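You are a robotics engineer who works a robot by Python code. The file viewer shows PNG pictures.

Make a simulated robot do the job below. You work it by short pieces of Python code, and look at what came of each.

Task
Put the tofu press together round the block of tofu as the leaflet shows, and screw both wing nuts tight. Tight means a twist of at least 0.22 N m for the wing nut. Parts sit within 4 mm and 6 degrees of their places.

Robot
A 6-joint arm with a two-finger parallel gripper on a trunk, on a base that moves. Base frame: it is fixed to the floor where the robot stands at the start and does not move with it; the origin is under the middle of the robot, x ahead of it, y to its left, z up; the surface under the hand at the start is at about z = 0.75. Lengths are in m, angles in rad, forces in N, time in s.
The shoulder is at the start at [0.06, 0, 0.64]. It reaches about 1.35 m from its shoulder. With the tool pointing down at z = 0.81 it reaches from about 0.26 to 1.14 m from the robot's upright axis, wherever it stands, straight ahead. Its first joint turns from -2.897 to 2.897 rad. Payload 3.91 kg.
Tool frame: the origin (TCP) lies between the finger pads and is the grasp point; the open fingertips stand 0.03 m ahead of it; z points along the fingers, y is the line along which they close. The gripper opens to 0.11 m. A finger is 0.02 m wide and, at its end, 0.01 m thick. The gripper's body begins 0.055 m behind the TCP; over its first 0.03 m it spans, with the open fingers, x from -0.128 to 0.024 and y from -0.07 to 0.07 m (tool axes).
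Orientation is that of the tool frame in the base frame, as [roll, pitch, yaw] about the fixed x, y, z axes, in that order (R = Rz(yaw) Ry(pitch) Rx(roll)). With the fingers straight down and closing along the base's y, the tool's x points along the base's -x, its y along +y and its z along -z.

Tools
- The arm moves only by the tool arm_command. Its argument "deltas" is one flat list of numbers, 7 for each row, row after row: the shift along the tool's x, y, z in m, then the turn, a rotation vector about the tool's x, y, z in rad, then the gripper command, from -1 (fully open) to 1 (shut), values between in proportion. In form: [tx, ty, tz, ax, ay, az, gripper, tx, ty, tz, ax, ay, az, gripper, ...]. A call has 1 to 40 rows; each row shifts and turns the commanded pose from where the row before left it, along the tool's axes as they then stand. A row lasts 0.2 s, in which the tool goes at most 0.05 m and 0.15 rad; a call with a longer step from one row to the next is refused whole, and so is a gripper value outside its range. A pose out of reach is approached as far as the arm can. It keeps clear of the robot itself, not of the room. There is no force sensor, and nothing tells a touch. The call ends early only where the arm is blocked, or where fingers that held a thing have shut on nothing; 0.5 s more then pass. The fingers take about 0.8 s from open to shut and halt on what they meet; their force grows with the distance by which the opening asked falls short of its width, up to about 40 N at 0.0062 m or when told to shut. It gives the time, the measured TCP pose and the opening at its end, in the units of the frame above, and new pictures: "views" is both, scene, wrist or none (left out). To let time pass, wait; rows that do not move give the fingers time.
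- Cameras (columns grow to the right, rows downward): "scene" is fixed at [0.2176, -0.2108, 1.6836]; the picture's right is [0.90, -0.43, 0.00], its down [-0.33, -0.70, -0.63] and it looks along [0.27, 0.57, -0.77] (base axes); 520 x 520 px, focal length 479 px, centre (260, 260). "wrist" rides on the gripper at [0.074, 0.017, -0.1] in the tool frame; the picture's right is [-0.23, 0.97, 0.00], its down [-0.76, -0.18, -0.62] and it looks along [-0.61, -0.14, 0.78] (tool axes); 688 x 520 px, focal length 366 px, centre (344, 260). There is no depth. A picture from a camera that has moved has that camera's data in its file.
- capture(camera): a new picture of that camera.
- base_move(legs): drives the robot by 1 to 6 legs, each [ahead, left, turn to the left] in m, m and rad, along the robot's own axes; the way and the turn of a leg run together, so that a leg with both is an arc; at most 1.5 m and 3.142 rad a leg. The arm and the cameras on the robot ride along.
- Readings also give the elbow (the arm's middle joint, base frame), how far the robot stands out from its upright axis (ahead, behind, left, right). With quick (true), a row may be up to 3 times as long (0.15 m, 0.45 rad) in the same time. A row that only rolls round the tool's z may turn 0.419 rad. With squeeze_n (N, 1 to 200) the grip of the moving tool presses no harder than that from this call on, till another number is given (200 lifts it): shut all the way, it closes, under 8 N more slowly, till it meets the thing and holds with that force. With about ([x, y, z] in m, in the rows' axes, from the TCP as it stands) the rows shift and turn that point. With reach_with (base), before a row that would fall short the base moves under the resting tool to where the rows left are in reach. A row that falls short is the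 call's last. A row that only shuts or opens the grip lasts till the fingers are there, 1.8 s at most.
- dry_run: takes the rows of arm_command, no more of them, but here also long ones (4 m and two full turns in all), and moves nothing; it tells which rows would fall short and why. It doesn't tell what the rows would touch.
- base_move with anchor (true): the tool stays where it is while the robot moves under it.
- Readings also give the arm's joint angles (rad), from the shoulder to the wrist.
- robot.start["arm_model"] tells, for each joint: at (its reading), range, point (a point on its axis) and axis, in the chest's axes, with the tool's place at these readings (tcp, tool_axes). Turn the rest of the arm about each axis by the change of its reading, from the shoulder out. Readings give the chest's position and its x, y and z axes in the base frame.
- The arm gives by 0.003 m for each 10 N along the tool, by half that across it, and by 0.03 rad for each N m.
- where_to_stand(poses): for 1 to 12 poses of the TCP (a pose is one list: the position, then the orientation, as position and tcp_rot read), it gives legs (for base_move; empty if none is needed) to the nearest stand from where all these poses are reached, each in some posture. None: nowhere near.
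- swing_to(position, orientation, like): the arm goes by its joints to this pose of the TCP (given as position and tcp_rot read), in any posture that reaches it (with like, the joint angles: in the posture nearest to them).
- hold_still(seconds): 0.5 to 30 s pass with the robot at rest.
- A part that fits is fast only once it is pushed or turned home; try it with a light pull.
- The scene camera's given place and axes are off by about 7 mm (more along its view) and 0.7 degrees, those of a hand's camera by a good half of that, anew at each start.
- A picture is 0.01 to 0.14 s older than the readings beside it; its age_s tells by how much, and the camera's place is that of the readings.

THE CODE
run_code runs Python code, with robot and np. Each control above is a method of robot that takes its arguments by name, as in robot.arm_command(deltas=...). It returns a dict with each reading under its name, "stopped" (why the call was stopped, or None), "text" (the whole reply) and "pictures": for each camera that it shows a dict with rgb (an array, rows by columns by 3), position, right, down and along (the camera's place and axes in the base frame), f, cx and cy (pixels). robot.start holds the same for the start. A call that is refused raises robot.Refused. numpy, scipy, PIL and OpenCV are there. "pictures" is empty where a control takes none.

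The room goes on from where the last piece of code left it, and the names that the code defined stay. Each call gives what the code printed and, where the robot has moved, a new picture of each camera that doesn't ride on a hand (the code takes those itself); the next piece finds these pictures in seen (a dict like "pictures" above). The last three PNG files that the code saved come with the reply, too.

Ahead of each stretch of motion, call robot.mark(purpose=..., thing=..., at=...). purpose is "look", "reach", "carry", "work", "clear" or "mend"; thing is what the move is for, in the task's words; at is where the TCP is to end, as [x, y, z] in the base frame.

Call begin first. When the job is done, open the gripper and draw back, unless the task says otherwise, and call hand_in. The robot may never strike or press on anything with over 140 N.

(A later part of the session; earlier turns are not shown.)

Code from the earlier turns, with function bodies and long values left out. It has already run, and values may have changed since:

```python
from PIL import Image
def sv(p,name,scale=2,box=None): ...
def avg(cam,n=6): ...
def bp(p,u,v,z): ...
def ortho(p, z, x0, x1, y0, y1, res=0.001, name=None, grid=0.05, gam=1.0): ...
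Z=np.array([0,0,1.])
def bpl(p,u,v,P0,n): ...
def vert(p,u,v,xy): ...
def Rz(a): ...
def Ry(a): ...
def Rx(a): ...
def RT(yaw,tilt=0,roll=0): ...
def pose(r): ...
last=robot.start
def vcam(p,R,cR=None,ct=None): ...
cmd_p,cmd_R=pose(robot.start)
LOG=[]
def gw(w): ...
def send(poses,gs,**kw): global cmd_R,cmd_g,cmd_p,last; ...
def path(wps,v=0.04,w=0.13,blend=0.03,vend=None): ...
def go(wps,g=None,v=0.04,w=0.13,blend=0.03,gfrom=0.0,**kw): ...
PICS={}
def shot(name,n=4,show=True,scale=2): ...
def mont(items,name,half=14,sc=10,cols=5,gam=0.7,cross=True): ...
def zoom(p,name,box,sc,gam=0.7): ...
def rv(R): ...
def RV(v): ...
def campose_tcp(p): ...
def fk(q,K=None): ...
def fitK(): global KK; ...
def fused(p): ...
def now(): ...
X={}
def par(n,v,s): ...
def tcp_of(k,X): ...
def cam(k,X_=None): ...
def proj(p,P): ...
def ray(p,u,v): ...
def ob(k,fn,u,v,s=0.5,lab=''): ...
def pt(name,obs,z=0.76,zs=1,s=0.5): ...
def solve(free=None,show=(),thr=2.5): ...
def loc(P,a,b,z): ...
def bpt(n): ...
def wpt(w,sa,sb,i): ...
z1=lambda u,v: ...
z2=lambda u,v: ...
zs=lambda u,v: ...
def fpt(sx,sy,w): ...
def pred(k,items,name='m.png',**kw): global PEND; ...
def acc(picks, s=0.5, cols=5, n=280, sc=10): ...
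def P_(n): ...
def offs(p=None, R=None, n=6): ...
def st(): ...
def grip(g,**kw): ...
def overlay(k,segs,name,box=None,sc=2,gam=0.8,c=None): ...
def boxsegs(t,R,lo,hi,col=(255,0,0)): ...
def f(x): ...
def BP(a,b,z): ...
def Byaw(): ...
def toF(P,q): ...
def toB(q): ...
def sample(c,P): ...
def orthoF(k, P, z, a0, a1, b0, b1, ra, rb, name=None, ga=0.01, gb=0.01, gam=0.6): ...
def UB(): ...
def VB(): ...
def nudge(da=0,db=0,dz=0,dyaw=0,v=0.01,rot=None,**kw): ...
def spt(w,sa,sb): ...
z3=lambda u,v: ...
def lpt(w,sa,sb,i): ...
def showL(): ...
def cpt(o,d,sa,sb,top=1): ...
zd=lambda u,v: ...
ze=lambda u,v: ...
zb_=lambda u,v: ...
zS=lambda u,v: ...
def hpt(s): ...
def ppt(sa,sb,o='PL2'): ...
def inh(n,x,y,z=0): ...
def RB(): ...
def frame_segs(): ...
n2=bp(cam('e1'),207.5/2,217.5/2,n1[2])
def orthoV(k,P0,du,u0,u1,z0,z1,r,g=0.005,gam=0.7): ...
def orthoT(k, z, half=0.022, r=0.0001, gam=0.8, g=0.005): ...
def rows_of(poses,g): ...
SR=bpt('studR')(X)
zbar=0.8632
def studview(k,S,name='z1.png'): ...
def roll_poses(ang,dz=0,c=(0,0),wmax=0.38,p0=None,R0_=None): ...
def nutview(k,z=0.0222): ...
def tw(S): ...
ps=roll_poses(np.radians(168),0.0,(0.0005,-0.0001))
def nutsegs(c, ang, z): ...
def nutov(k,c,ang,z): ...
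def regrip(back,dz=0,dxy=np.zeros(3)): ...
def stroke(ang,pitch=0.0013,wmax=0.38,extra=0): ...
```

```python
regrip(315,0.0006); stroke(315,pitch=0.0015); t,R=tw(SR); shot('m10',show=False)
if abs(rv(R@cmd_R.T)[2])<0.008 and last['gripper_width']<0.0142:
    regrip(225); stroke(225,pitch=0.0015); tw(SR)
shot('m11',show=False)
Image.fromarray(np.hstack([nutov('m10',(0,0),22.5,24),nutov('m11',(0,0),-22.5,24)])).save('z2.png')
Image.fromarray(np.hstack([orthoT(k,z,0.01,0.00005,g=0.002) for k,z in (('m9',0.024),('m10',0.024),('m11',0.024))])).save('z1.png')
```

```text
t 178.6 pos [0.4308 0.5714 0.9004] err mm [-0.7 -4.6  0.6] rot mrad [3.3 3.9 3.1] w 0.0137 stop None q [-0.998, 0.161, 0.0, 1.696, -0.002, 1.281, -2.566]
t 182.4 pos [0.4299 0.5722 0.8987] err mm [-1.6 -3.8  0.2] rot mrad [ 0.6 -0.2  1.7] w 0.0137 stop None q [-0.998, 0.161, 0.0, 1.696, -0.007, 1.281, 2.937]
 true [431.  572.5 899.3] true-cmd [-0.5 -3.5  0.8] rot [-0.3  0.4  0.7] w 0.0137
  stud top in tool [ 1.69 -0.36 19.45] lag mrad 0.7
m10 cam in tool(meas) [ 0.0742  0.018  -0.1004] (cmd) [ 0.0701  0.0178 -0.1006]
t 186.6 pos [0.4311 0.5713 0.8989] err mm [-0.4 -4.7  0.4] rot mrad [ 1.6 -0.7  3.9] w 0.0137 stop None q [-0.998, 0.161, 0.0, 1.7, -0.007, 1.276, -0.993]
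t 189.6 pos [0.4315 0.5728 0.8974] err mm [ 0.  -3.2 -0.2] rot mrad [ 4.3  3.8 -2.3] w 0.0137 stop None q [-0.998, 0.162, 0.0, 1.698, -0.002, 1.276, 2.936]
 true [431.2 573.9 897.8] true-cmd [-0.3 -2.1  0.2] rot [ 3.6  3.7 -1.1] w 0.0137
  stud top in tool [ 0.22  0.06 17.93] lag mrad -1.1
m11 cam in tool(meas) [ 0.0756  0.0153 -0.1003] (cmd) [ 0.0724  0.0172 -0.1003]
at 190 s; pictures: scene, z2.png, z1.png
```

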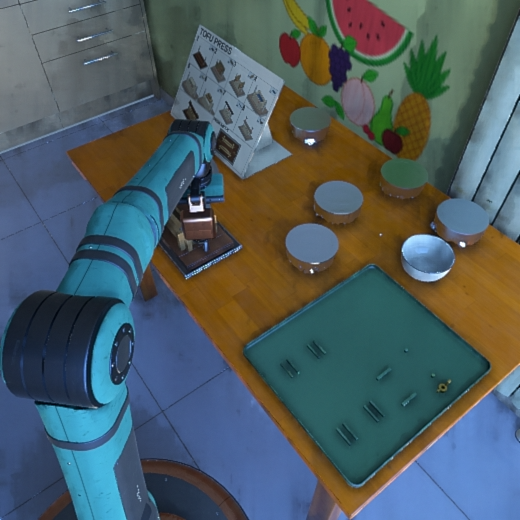

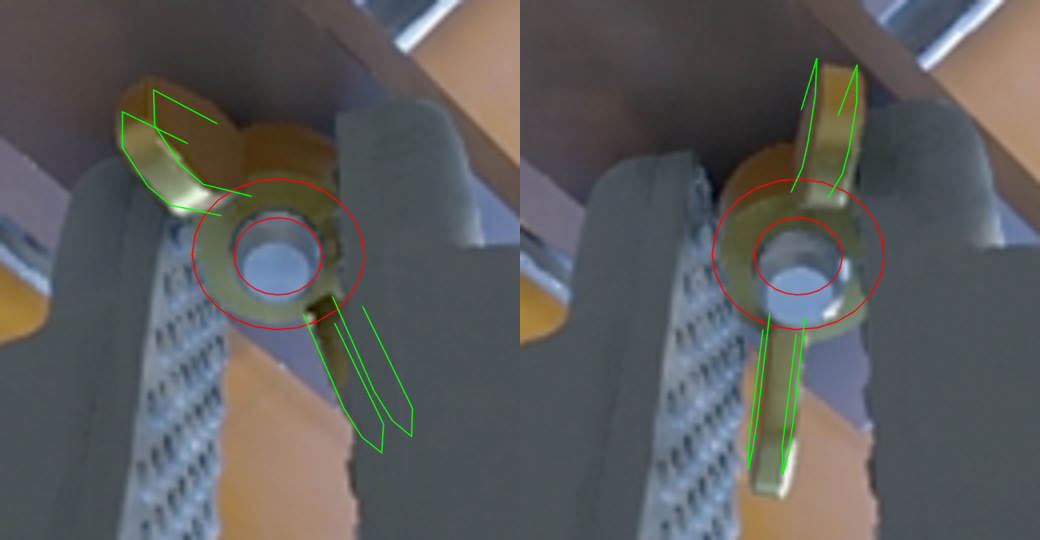

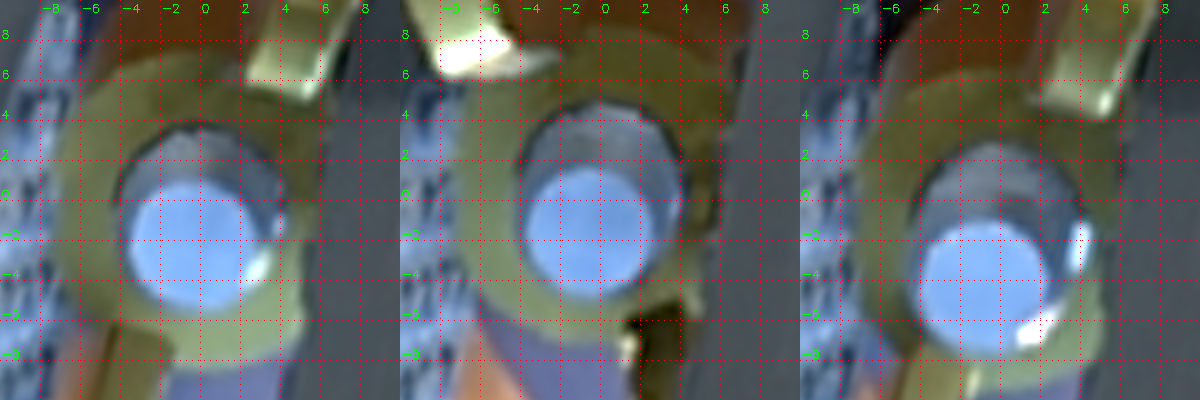

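```python
def regrip(back,dz=0,dxy=np.zeros(3),**kw):
    p0=cmd_p+Z*dz*0.5
    ps=[(p0,cmd_R),(p0,cmd_R)]; gs=[1,gw(0.052)]
    if abs(dz)<1e-3: ps=ps[1:]; gs=gs[1:]; p0=cmd_p; ps=[(p0,cmd_R)]; dz*=2
    r=roll_poses(-np.radians(back),dz*0.5,wmax=0.41,p0=p0)
    r=[(p+dxy*(i+1)/len(r),R) for i,(p,R) in enumerate(r)]
    ps+=r+[r[-1],r[-1]]; gs+=[gw(0.052)]*(len(r)+1)+[1]
    send(ps,gs,**kw); LOG[-1]['contact']=True
regrip(315,squeeze_n=25); stroke(215,pitch=0.0014); t,R=tw(SR); shot('m12',show=False)
Image.fromarray(np.hstack([nutov('m12',(0,0),22.5,24)])).save('z2.png')
Image.fromarray(np.hstack([orthoT(k,z,0.01,0.00005,g=0.002) for k,z in (('m11',0.024),('m12',0.024))])).save('z1.png')
```

```text
t 195.6 pos [0.431  0.5729 0.8975] err mm [-0.5 -3.1 -0.1] rot mrad [3.2 1.7 1.1] w 0.014 stop None q [-0.998, 0.161, 0.0, 1.7, -0.003, 1.274, -2.562]
t 198.4 pos [0.4308 0.5718 0.8972] err mm [-0.7 -4.2  0.5] rot mrad [5.8 1.4 2.4] w 0.014 stop None q [-0.998, 0.161, 0.0, 1.702, -0.002, 1.271, 1.187]
 true [431.4 573.  896.6] true-cmd [-0.1 -3.  -0.1] rot [6.6 2.3 2.4] w 0.014
  stud top in tool [ 0.29  1.02 16.82] lag mrad 2.4
m12 cam in tool(meas) [ 0.0724  0.0185 -0.0993] (cmd) [ 0.0721  0.0135 -0.1001]
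at 198 s; pictures: scene, z2.png, z1.png
```

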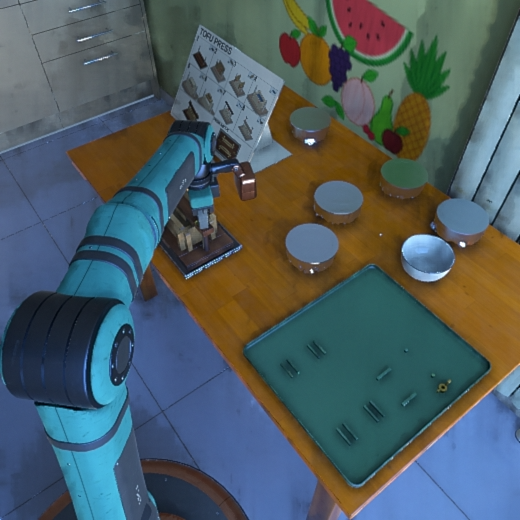

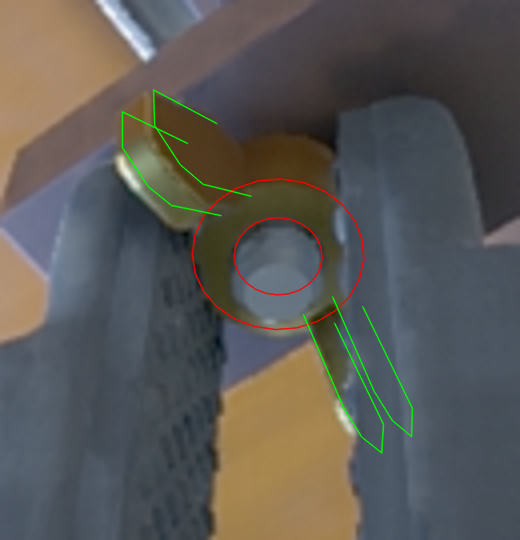

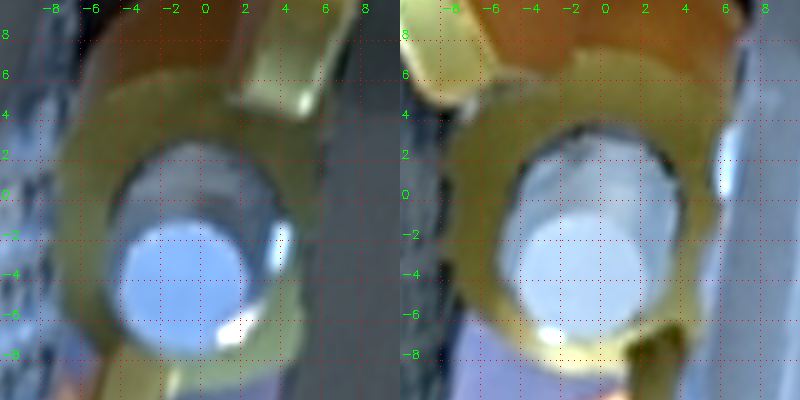

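```python
regrip(225,0.0009); t,R=tw(SR); shot('m13',show=False); w0=last['gripper_width']
def lag():
    t,R=now(); return rv(R@cmd_R.T)[2]*1e3
def steps(n,ang,w0,thr=7.5):
    tot=0
    for i in range(n):
        if last['joint angles'][6]+np.radians(ang)>2.97: break
        stroke(ang,pitch=0.0013,wmax=0.35); tot+=ang; L=lag(); print('   turned',tot,'lag',L.round(1),'w',last['gripper_width'])
        if L>thr or last['gripper_width']>w0+0.00025 or last['stopped']: break
    return tot
steps(8,40,w0)
tw(SR); shot('m14',scale=1.5)
Image.fromarray(np.hstack([nutov('m13',(0,0),-22.5,24),nutov('m14',(0,0),-22.5,24)])).save('z2.png')
Image.fromarray(np.hstack([orthoT(k,z,0.01,0.00005,g=0.002) for k,z in (('m13',0.024),('m14',0.024))])).save('z1.png')
```

```text
t 203.5 pos [0.4309 0.5729 0.8974] err mm [-0.6 -3.1 -0.2] rot mrad [1.7 1.5 3.6] w 0.014 stop None q [-0.998, 0.161, 0.0, 1.7, -0.005, 1.276, -2.738]
 true [431.2 572.8 897.7] true-cmd [-0.2 -3.2  0. ] rot [1.7 1.8 2.3] w 0.014
  stud top in tool [ 0.77 -1.05 17.85] lag mrad 2.3
m13 cam in tool(meas) [ 0.0741  0.0179 -0.1007] (cmd) [ 0.072   0.0201 -0.1004]
t 204.7 pos [0.4308 0.5729 0.8973] err mm [-0.7 -3.1 -0.2] rot mrad [ 0.7 -0.8  9.7] w 0.014 stop None q [-1.0, 0.161, 0.0, 1.7, -0.009, 1.276, -2.042]
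   turned 40 lag 7.8 w 0.014
 true [430.9 573.6 897.2] true-cmd [-0.6 -2.4 -0.3] rot [0.4 0.2 7.8] w 0.014
  stud top in tool [ 0.32 -0.58 17.38] lag mrad 7.8
m14 cam in tool(meas) [ 0.0743  0.0154 -0.0991] (cmd) [ 0.074   0.0179 -0.0989]
at 205 s; pictures: scene, m14.png, z2.png, z1.png
```

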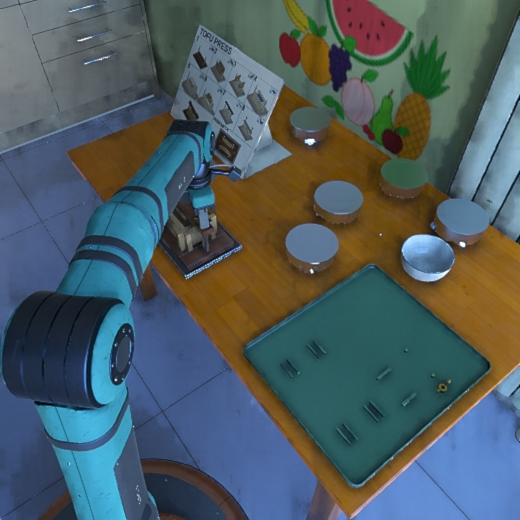

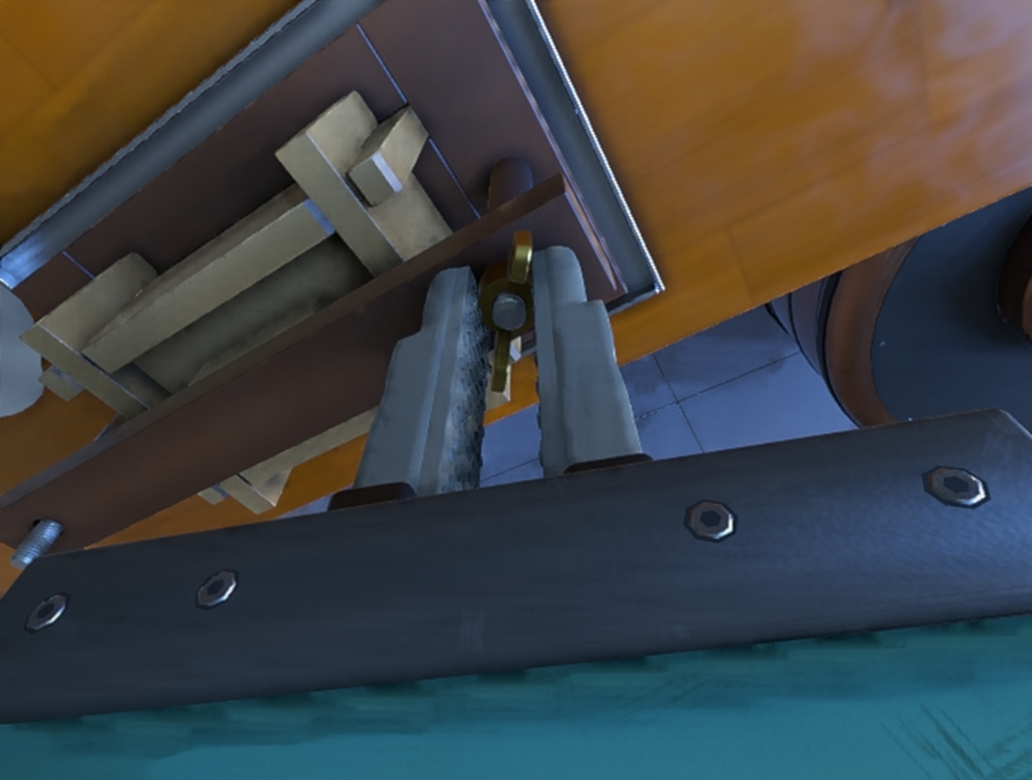

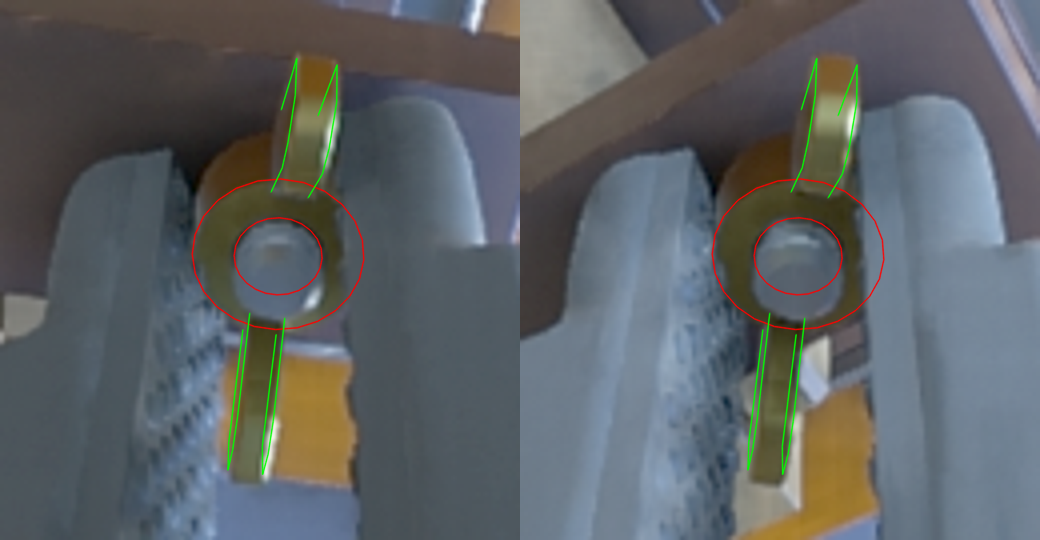

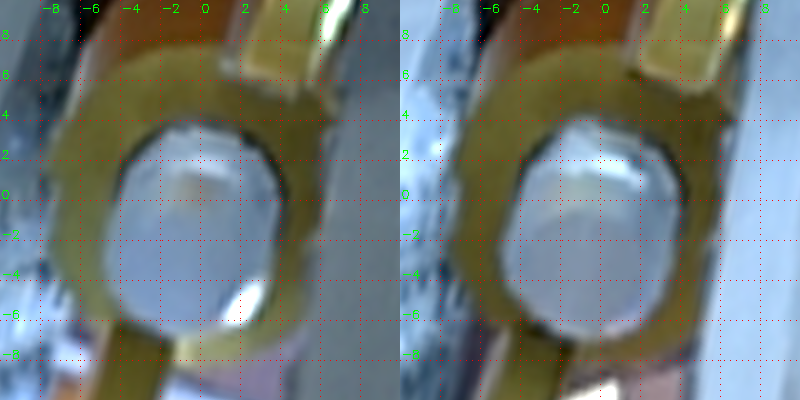

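```python
steps(7,40,w0,thr=13)
tw(SR); shot('m15',scale=1.5)
Image.fromarray(np.hstack([nutov('m14',(0,0),-22.5,24),nutov('m15',(0,0),-22.5,24)])).save('z2.png')
Image.fromarray(np.hstack([orthoT(k,z,0.01,0.00005,g=0.002) for k,z in (('m14',0.024),('m15',0.024))])).save('z1.png')
```

```text
t 205.8 pos [0.4309 0.573  0.8972] err mm [-0.6 -3.  -0.1] rot mrad [-0.2 -0.7  0.9] w 0.014 stop None q [-1.0, 0.162, 0.0, 1.7, -0.009, 1.278, -1.339]
   turned 40 lag 1.7 w 0.014
t 207.0 pos [0.4309 0.5729 0.897 ] err mm [-0.6 -3.1 -0.2] rot mrad [1.3 2.3 3. ] w 0.014 stop None q [-0.998, 0.161, 0.0, 1.7, -0.005, 1.276, -0.644]
   turned 80 lag 3.5 w 0.014
t 208.2 pos [0.4311 0.5729 0.897 ] err mm [-0.4 -3.1 -0.1] rot mrad [ 8.   4.4 12.1] w 0.0142 stop None q [-0.997, 0.161, 0.0, 1.702, 0.0, 1.272, 0.042]
   turned 120 lag 12.1 w 0.0142
t 209.6 pos [0.4308 0.5728 0.8973] err mm [-0.7 -3.2  0.4] rot mrad [4.8 1.3 7.3] w 0.014 stop None q [-0.998, 0.161, 0.0, 1.7, -0.003, 1.274, 0.747]
   turned 160 lag 7.1 w 0.014
t 210.8 pos [0.431  0.5729 0.8972] err mm [-0.5 -3.1  0.4] rot mrad [ 1.7  2.2 31.2] w 0.0148 stop None q [-0.998, 0.162, 0.0, 1.698, -0.003, 1.278, 1.421]
   turned 200 lag 31.1 w 0.0148
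 true [431.4 573.5 897.3] true-cmd [-0.  -2.5  0.5] rot [ 1.7  2.5 31.1] w 0.0148
  stud top in tool [ 0.39  0.52 17.47] lag mrad 31.1
m15 cam in tool(meas) [ 0.0735  0.0183 -0.0992] (cmd) [ 0.0728  0.0129 -0.0998]
at 211 s; pictures: scene, m15.png, z2.png, z1.png
```

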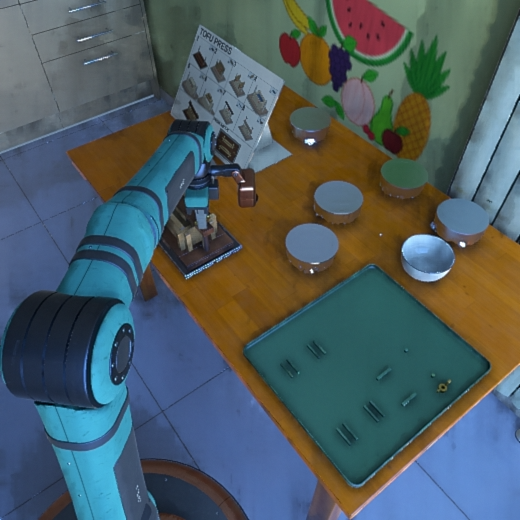

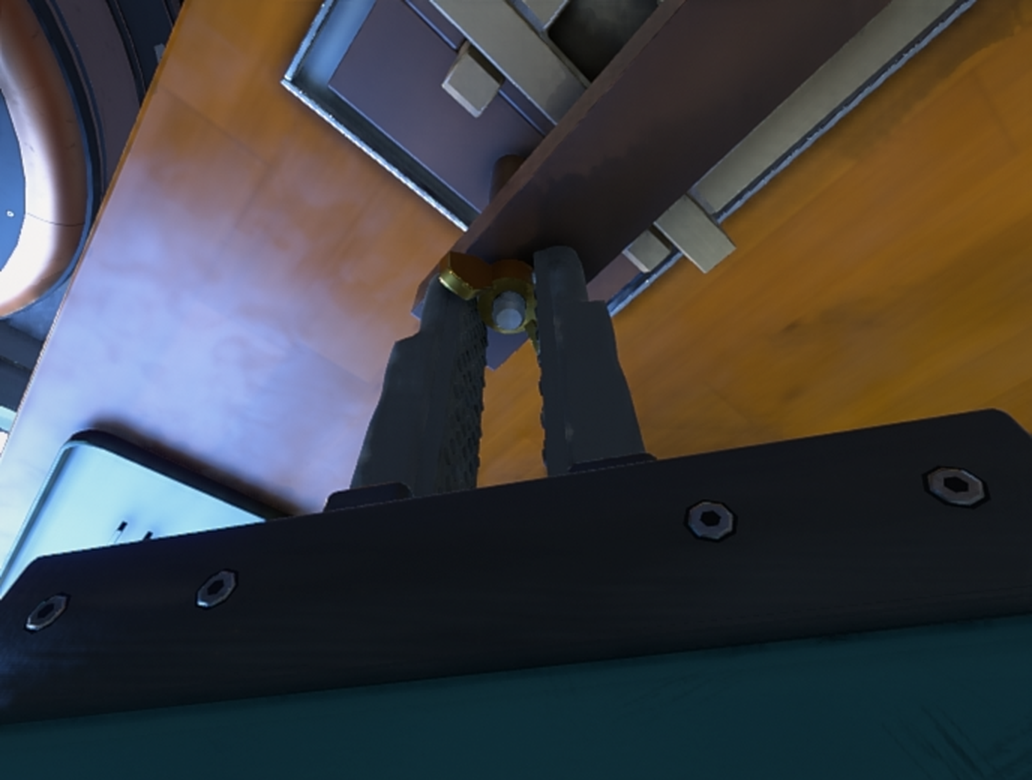

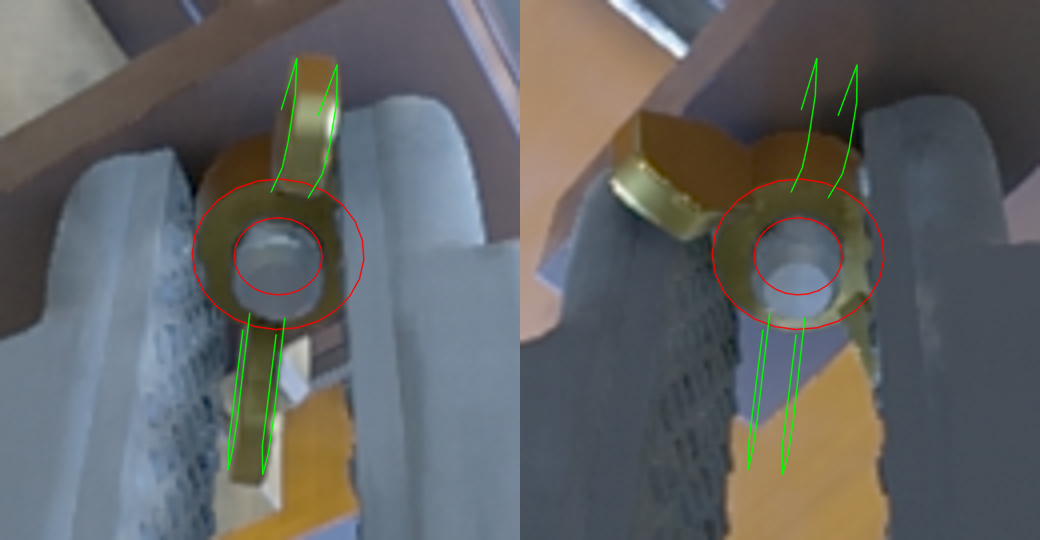

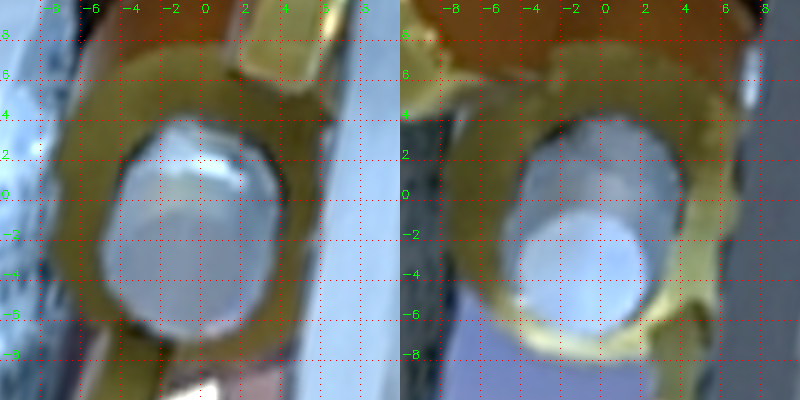

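```python
def base_segs():
    t=BP(0,0,X['Bz'][0]); return boxsegs(t,RB(),(-0.07,-0.12,-0.0001),(0.07,0.12,0),(255,255,0))+boxsegs(BP(0,0,zbar),RB(),(-0.015,-0.125,-0.016),(0.015,0.125,0),(0,255,255))
overlay('m15',frame_segs()+base_segs(),'z1.png',(160,0,620,300),3)
Image.fromarray(np.hstack([nutov('m15',(0.3,0),a,24) for a in (30,33,36)])).save('z2.png')
```

```text
at 211 s; pictures: z1.png, z2.png
```

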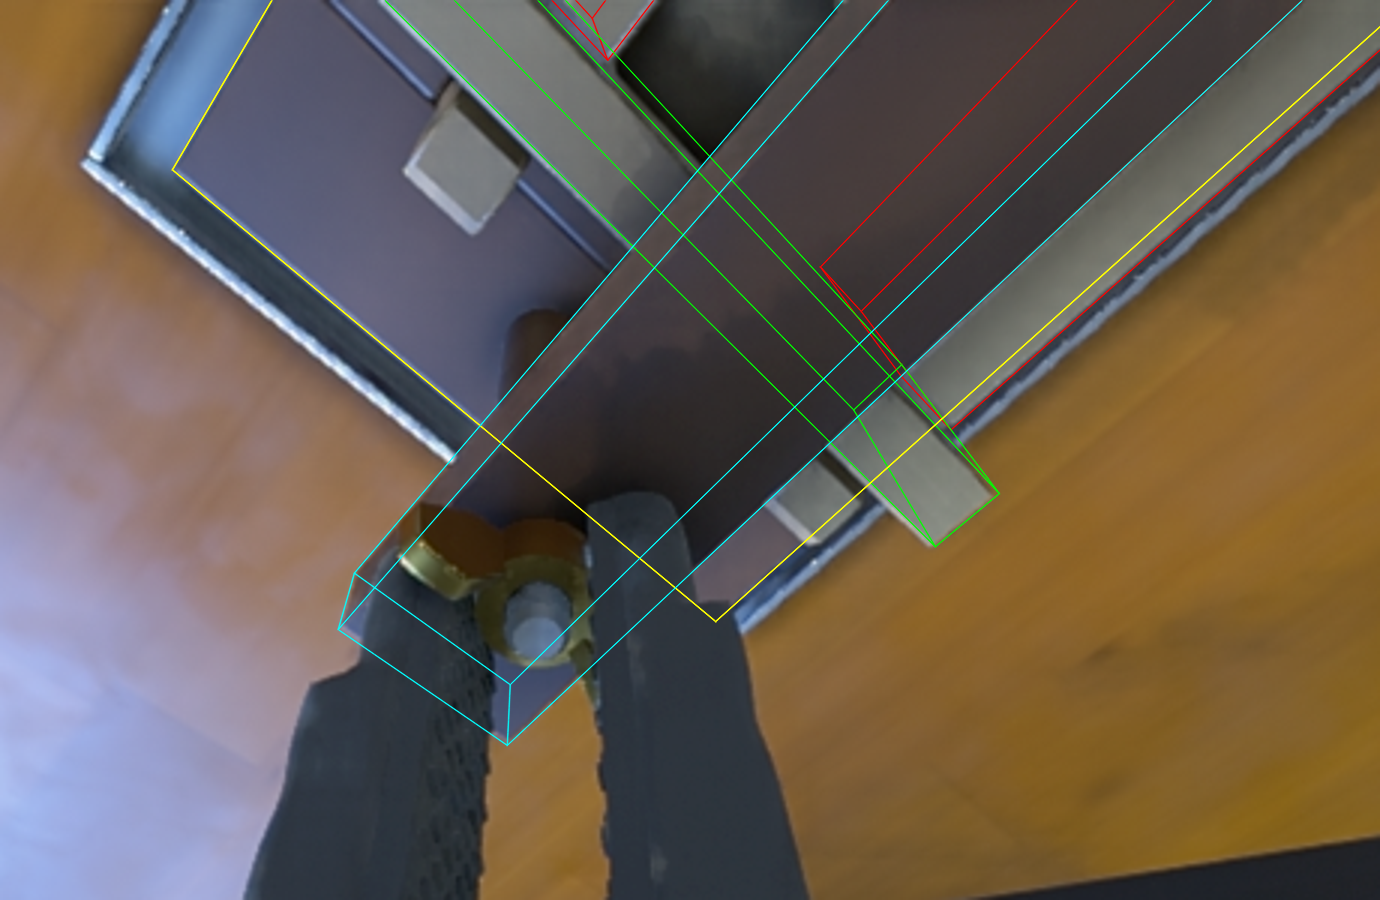

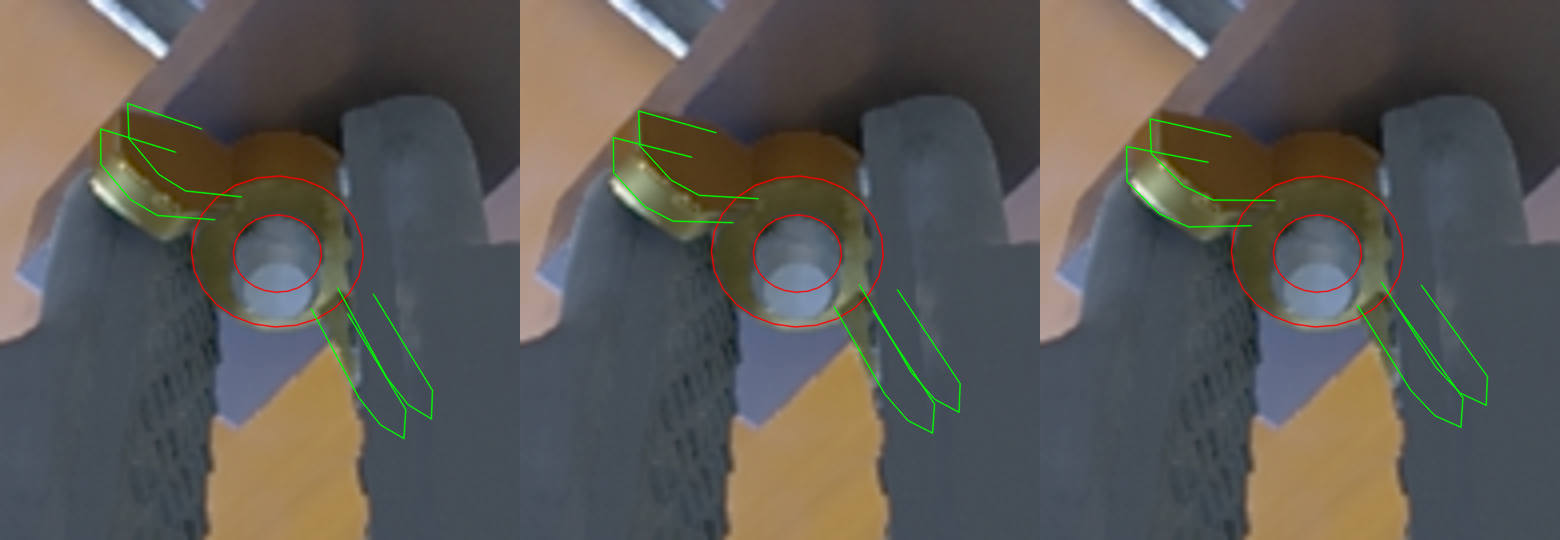

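```python
robot.mark(purpose='clear',thing='first wing nut',at=list(cmd_p+Z*0.05))
R1=cmd_R@Rz(-0.03)
send([(cmd_p,R1),(cmd_p,R1)],[1,gw(0.036)])
t,R=st(); shot('m16',show=False)
N2=np.array([n2[0],n2[1],np.radians(12-90)]); tgt=loc(N2,0,0,0.7868); Rw=RV([-0.003,-0.003,0])@RT(34.5)
robot.mark(purpose='reach',thing='second wing nut',at=list(tgt))
dP=np.array([0.0012,-0.0027,-0.001])
go([(cmd_p+[0,0,0.05],cmd_R),(BP(0.06,-0.25,0.945),RT(-10)),(tgt-dP+[0,0,0.09],Rw),(tgt-dP+[0,0,0.026],Rw)],g=gw(0.026),gfrom=0.5,v=0.042,blend=0.02,squeeze_n=200)
t,R=st(); shot('n1',scale=1.5); print(toF(N2,t+R@[0,0,0.03]))
Image.fromarray(np.hstack([orthoF('n1',N2,z,-0.04,0.035,-0.03,0.03,0.0001,0.0001,None,ga=0.005,gb=0.005,gam=0.8) for z in (0.763,)])).save('z1.png')
Image.fromarray(np.hstack([nutov('m15',(0.3,0),33,24),nutov('m16',(0.3,0),33,24)])).save('z2.png')
```

```text
t 211.7 pos [0.4311 0.5724 0.8969] err mm [-0.4 -3.6  0.1] rot mrad [-0.2  5.2  0.2] w 0.0364 stop None q [-0.998, 0.162, 0.0, 1.7, -0.003, 1.278, 1.422]
 true [431.4 573.1 897.1] true-cmd [-0.1 -2.9  0.3] rot [ 0.3  4.4 -0.6] w 0.0364
m16 cam in tool(meas) [ 0.0736  0.0188 -0.1005] (cmd) [ 0.072   0.0156 -0.1009]
t 216.6 pos [0.7382 0.0195 0.8124] err mm [ 1.1 -3.3 -1.4] rot mrad [ 3.4 -0.4  1.5] w 0.0262 stop None q [-0.028, 0.194, 0.0, 1.819, 0.0, 1.124, -0.576]
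 true [738.3  19.5 812.4] true-cmd [ 1.2 -3.3 -1.4] rot [3.6 0.9 1.3] w 0.0262
n1 cam in tool(meas) [ 0.0729  0.0165 -0.1   ] (cmd) [ 0.0741  0.0129 -0.0985]
[ 0.0006 -0.0001  0.7824]
at 217 s; pictures: scene, n1.png, z1.png, z2.png
```

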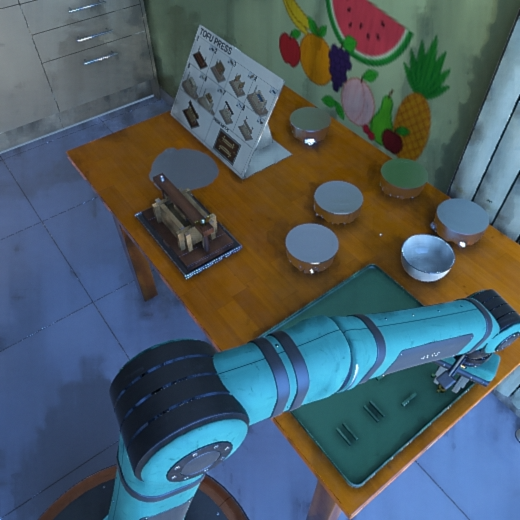

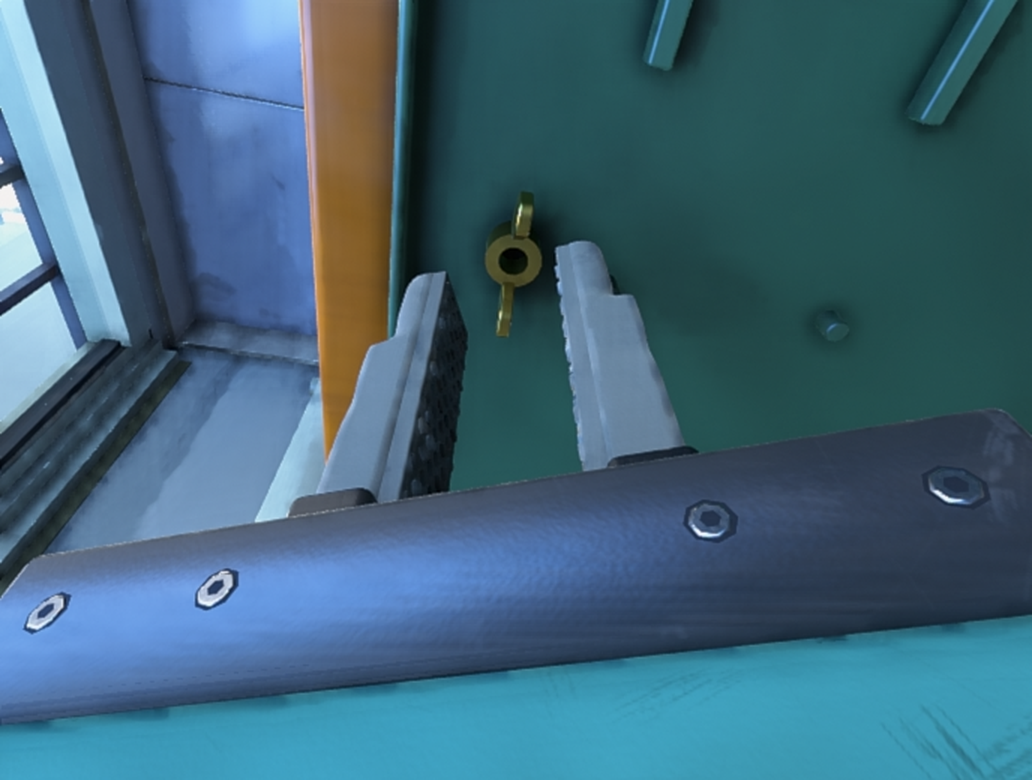

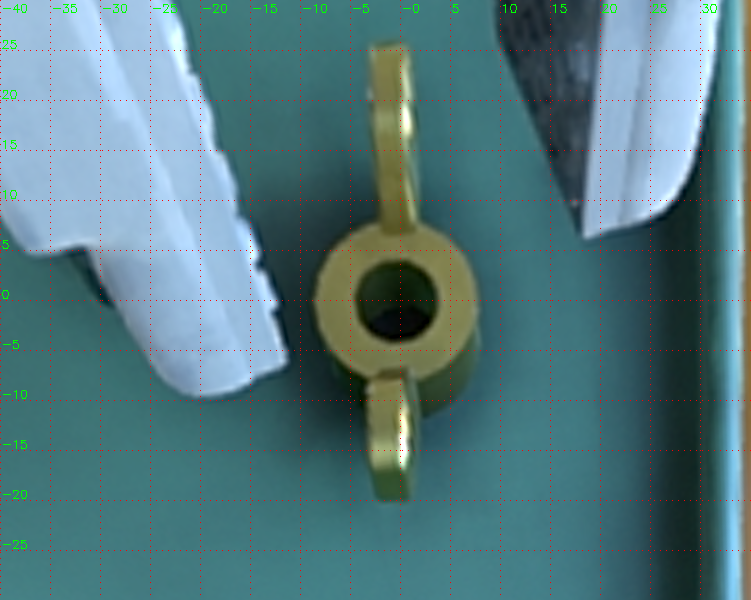

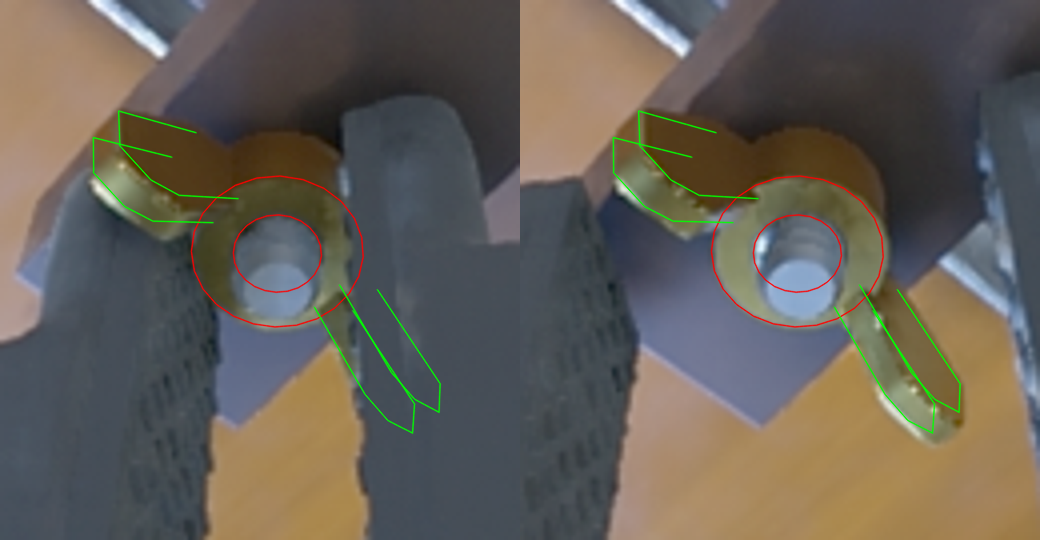

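```python
sh=loc(N2,-0.00095,0,0)-loc(N2,0,0,0)
go([(cmd_p+sh-Z*0.0256,cmd_R)],v=0.014)
st(); grip(1); t,R=st(); zg=t[2]
SL=bpt('studL')(X)
robot.mark(purpose='carry',thing='second wing nut',at=list(np.r_[SL[:2],0.902]))
shot('n2',show=False); print(zg-0.763)
ims=[orthoT('n2',zg-0.763,0.025,0.0001)]
if 0.013<last['gripper_width']<0.0155:
    hn=np.array([0,0,zg-0.7536]); dP=np.array([0.0003,-0.003,0.0]); Y0=231; Rw=RV([-0.003,-0.005,0])@RT(Y0)
    tgt=SL+Z*(hn[2]+0.020)
    go([(cmd_p+Z*0.02,cmd_R),(cmd_p+Z*0.09,RT(45)),(BP(0.07,-0.25,0.955),RT(145)),(np.r_[tgt[:2]-dP[:2],0.955],Rw),(tgt-dP,Rw)],v=0.042,w=0.145,blend=0.015)
    t,R=st(); shot('n3',scale=1.5)
    print(toB(t+R@hn)*1e3, rv(R@RT(Y0).T)*1e3, R.T@(SL-t))
    ims+=[orthoT('n3',zg-0.763,0.025,0.0001),orthoT('n3',(R.T@(SL-t))[2],0.0125,0.00005,g=0.002)]
Image.fromarray(np.hstack(ims)).save('z1.png')
```

```text
t 217.8 pos [0.7374 0.0206 0.7852] err mm [ 0.5 -3.1 -3. ] rot mrad [2.3 1.3 1.5] w 0.0262 stop None q [-0.031, 0.211, 0.0, 1.848, 0.0, 1.079, -0.572]
 true [737.7  21.3 786. ] true-cmd [ 0.8 -2.4 -2.2] rot [3.8 1.4 0.5] w 0.0262
t 218.4 pos [0.7378 0.0212 0.7852] err mm [ 0.9 -2.5 -3. ] rot mrad [2.3 1.3 1.5] w 0.0139 stop None q [-0.031, 0.211, 0.0, 1.85, 0.0, 1.079, -0.574]
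 true [737.3  21.3 785.4] true-cmd [ 0.4 -2.4 -2.8] rot [3.8 2.3 1.2] w 0.0139
n2 cam in tool(meas) [ 0.0742  0.0173 -0.1005] (cmd) [ 0.075   0.0144 -0.0975]
0.022392333561719435
t 224.8 pos [0.3901 0.7697 0.9317] err mm [-0.7 -3.1  0.1] rot mrad [ 5.4 -1.6 -0.1] w 0.0139 stop None q [-1.168, 0.419, 0.0, 1.274, -0.007, 1.438, -2.864]
 true [390.9 770.6 932.5] true-cmd [ 0.1 -2.2  0.8] rot [ 5.  -2.1 -0. ] w 0.0139
n3 cam in tool(meas) [ 0.0761  0.0176 -0.1009] (cmd) [ 0.0727  0.0192 -0.1013]
[  0.2054 100.7328 900.6664] [ 1.9675 -7.1411 -0.0356] [-0.0008  0.0004  0.0526]
at 225 s; pictures: scene, n3.png, z1.png
```

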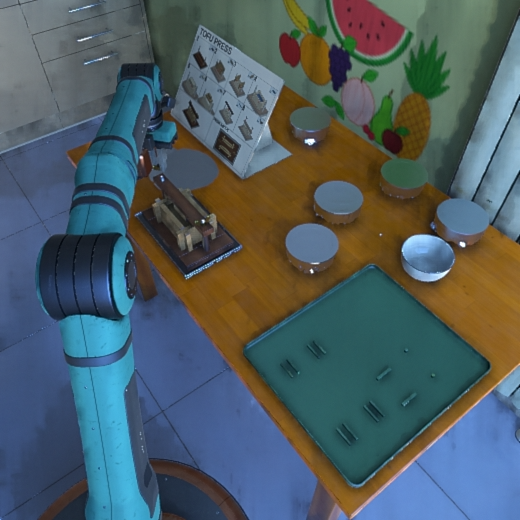

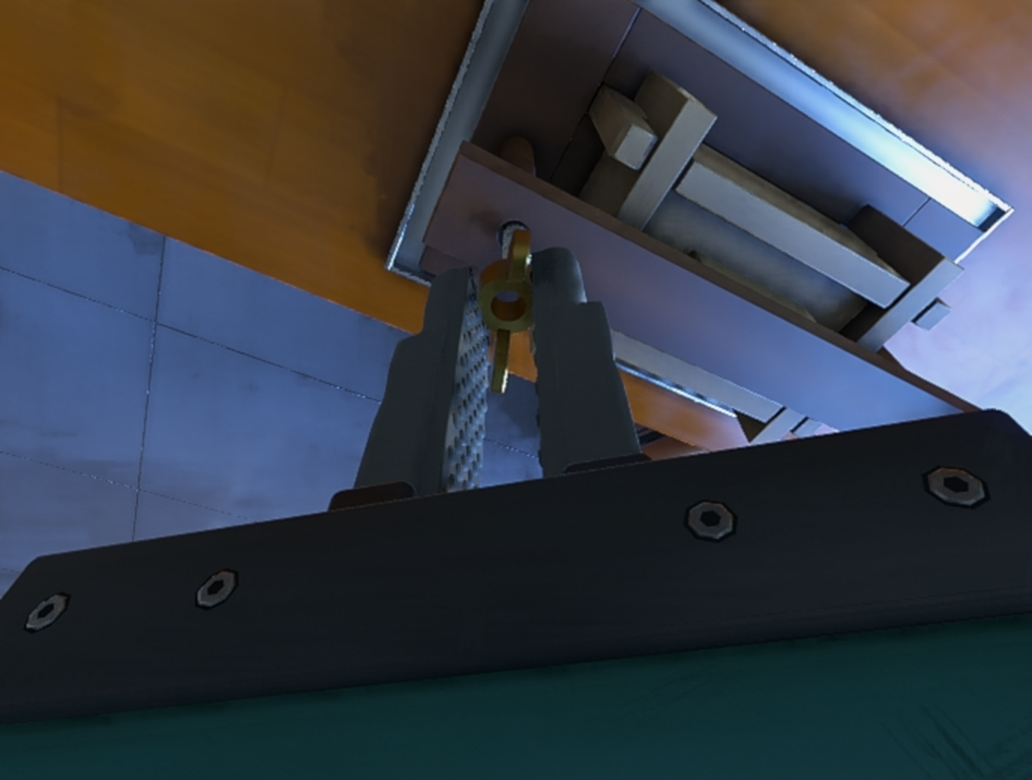

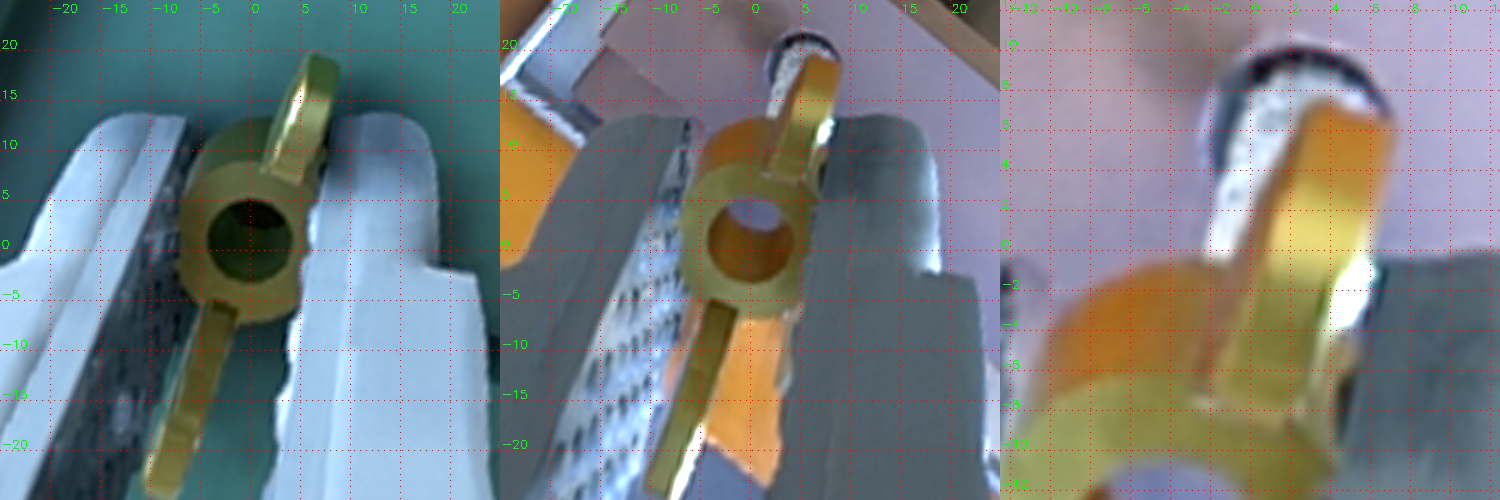

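```python
pred('n3',[(n,bpt(n)) for n in ['eFL','eFR','cFR','cNL']])
Image.fromarray(np.hstack([studview('m1',SR),studview('n3',SL)])).save('z1.png')
```

```text
stud foot in tool [-0.66  0.72 66.8 ]
stud foot in tool [-0.93  0.37 69.26]
at 225 s; pictures: m.png, z1.png
```

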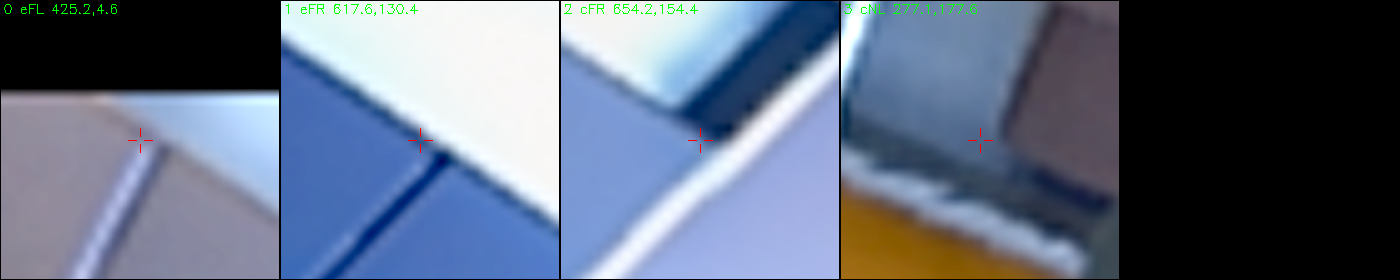

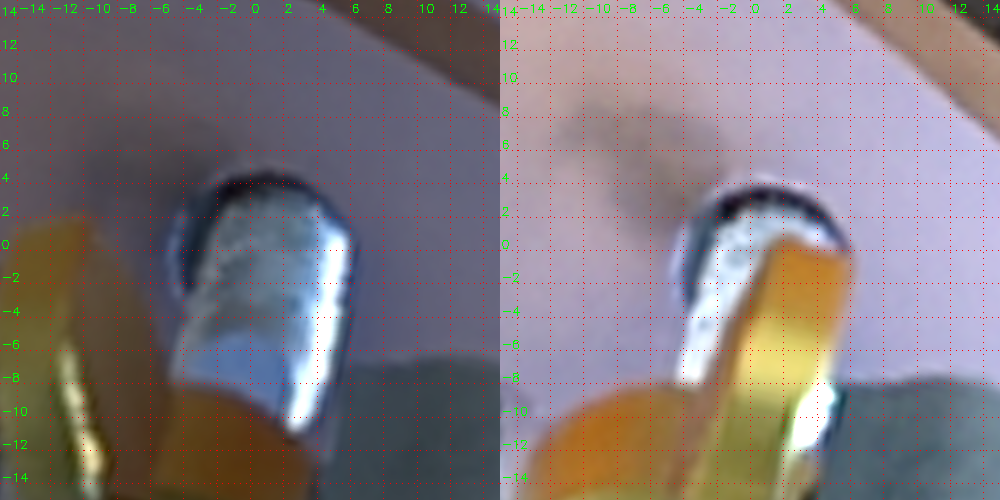

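```python
hn[0]=0.00095
t,R=fused(PICS['n3']); d=R@(np.array([-0.0012,0.0011,0.0526])-hn); d[2]=-0.0175
R1=RV([-0.002,0.005,0])@cmd_R
go([(cmd_p+d+cmd_R@hn-R1@hn,R1)],v=0.01)
t,R=st(); shot('n4',show=False)
print(toB(t+R@hn)*1e3, rv(R@RT(Y0).T)*1e3, R.T@(SL-t))
Image.fromarray(np.hstack([studview('m2',SR),studview('n4',SL)])).save('z1.png')
pred('n4',[(n,bpt(n)) for n in ['eFL','eFR','cFR','cNL']])
```

```text
t 226.0 pos [0.3905 0.7679 0.9149] err mm [-0.1 -2.6  0.8] rot mrad [0.7 4.2 0.9] w 0.0139 stop None q [-1.166, 0.419, 0.0, 1.307, 0.0, 1.415, -2.868]
 true [390.2 767.6 914.8] true-cmd [-0.4 -2.9  0.7] rot [1.1 2.8 0.7] w 0.0139
n4 cam in tool(meas) [ 0.0728  0.0177 -0.1002] (cmd) [ 0.0709  0.0195 -0.1008]
[ -0.734   98.4287 883.0529] [-3.892   2.7684  0.7665] [ 0.0025 -0.0007  0.035 ]
stud foot in tool [ 0.68 -1.29 51.19]
stud foot in tool [ 2.53 -0.66 51.64]
at 226 s; pictures: scene, z1.png, m.png
```

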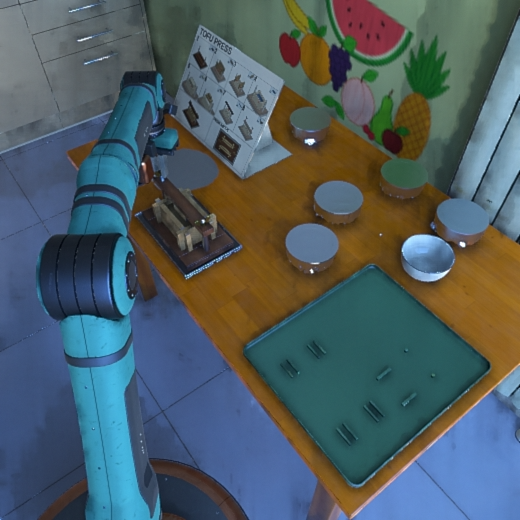

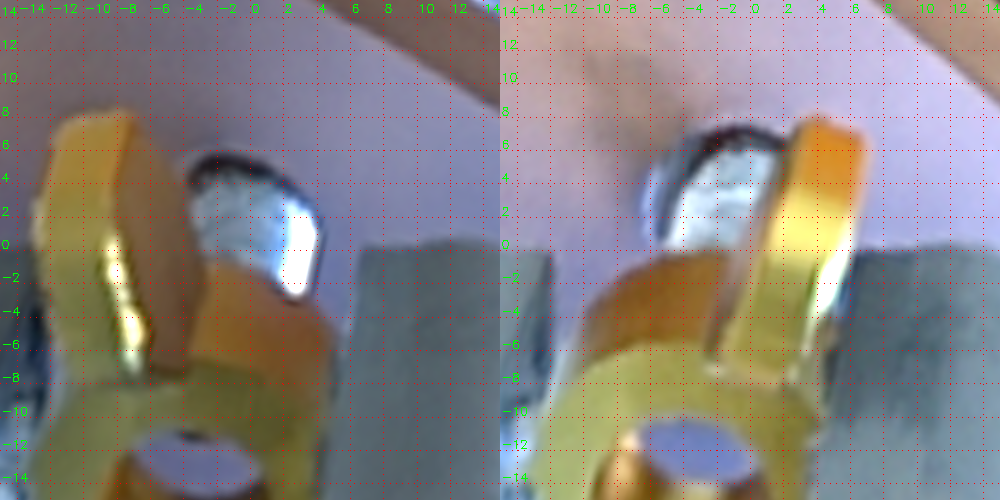

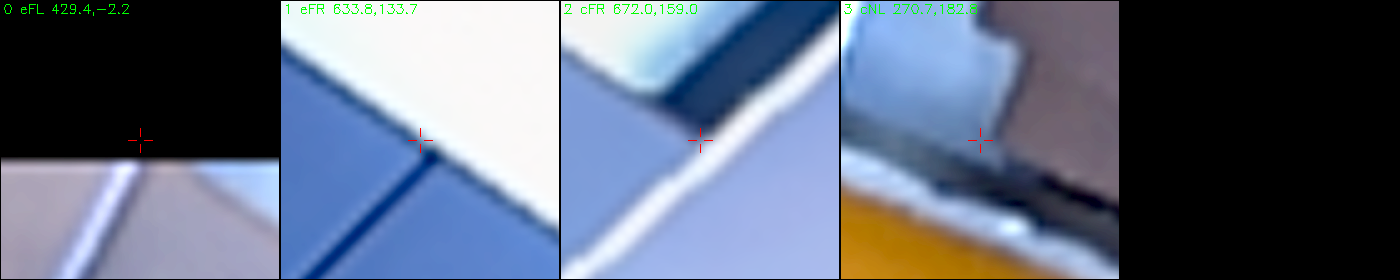

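```python
p1=cmd_p+cmd_R@np.array([0.0011,-0.0003,0])-Z*0.001
go([(p1,cmd_R),(p1-Z*0.006,cmd_R)],v=0.004,blend=0.0005); LOG[-1]['contact']=True
t,R=tw(SL); shot('n5',show=False); print(toB(t+R@hn)*1e3)
Image.fromarray(np.hstack([studview('n5',SL),orthoT('n5',0.0224,0.025,0.0001)])).save('z1.png')
```

```text
t 227.1 pos [0.392  0.7691 0.9073] err mm [ 0.9 -2.5  0.2] rot mrad [0.7 4.2 0.9] w 0.0139 stop None q [-1.164, 0.422, 0.0, 1.314, 0.0, 1.405, -2.868]
 true [391.5 768.7 908. ] true-cmd [ 0.4 -2.9  0.9] rot [1.1 3.2 0.1] w 0.0139
  stud top in tool [ 0.77 -1.01 28.2 ] lag mrad 0.1
n5 cam in tool(meas) [ 0.0726  0.0162 -0.101 ] (cmd) [ 0.0715  0.0188 -0.101 ]
[  0.7683  99.2061 876.2426]
stud foot in tool [ 0.85 -1.01 44.84]
at 227 s; pictures: scene, z1.png
```

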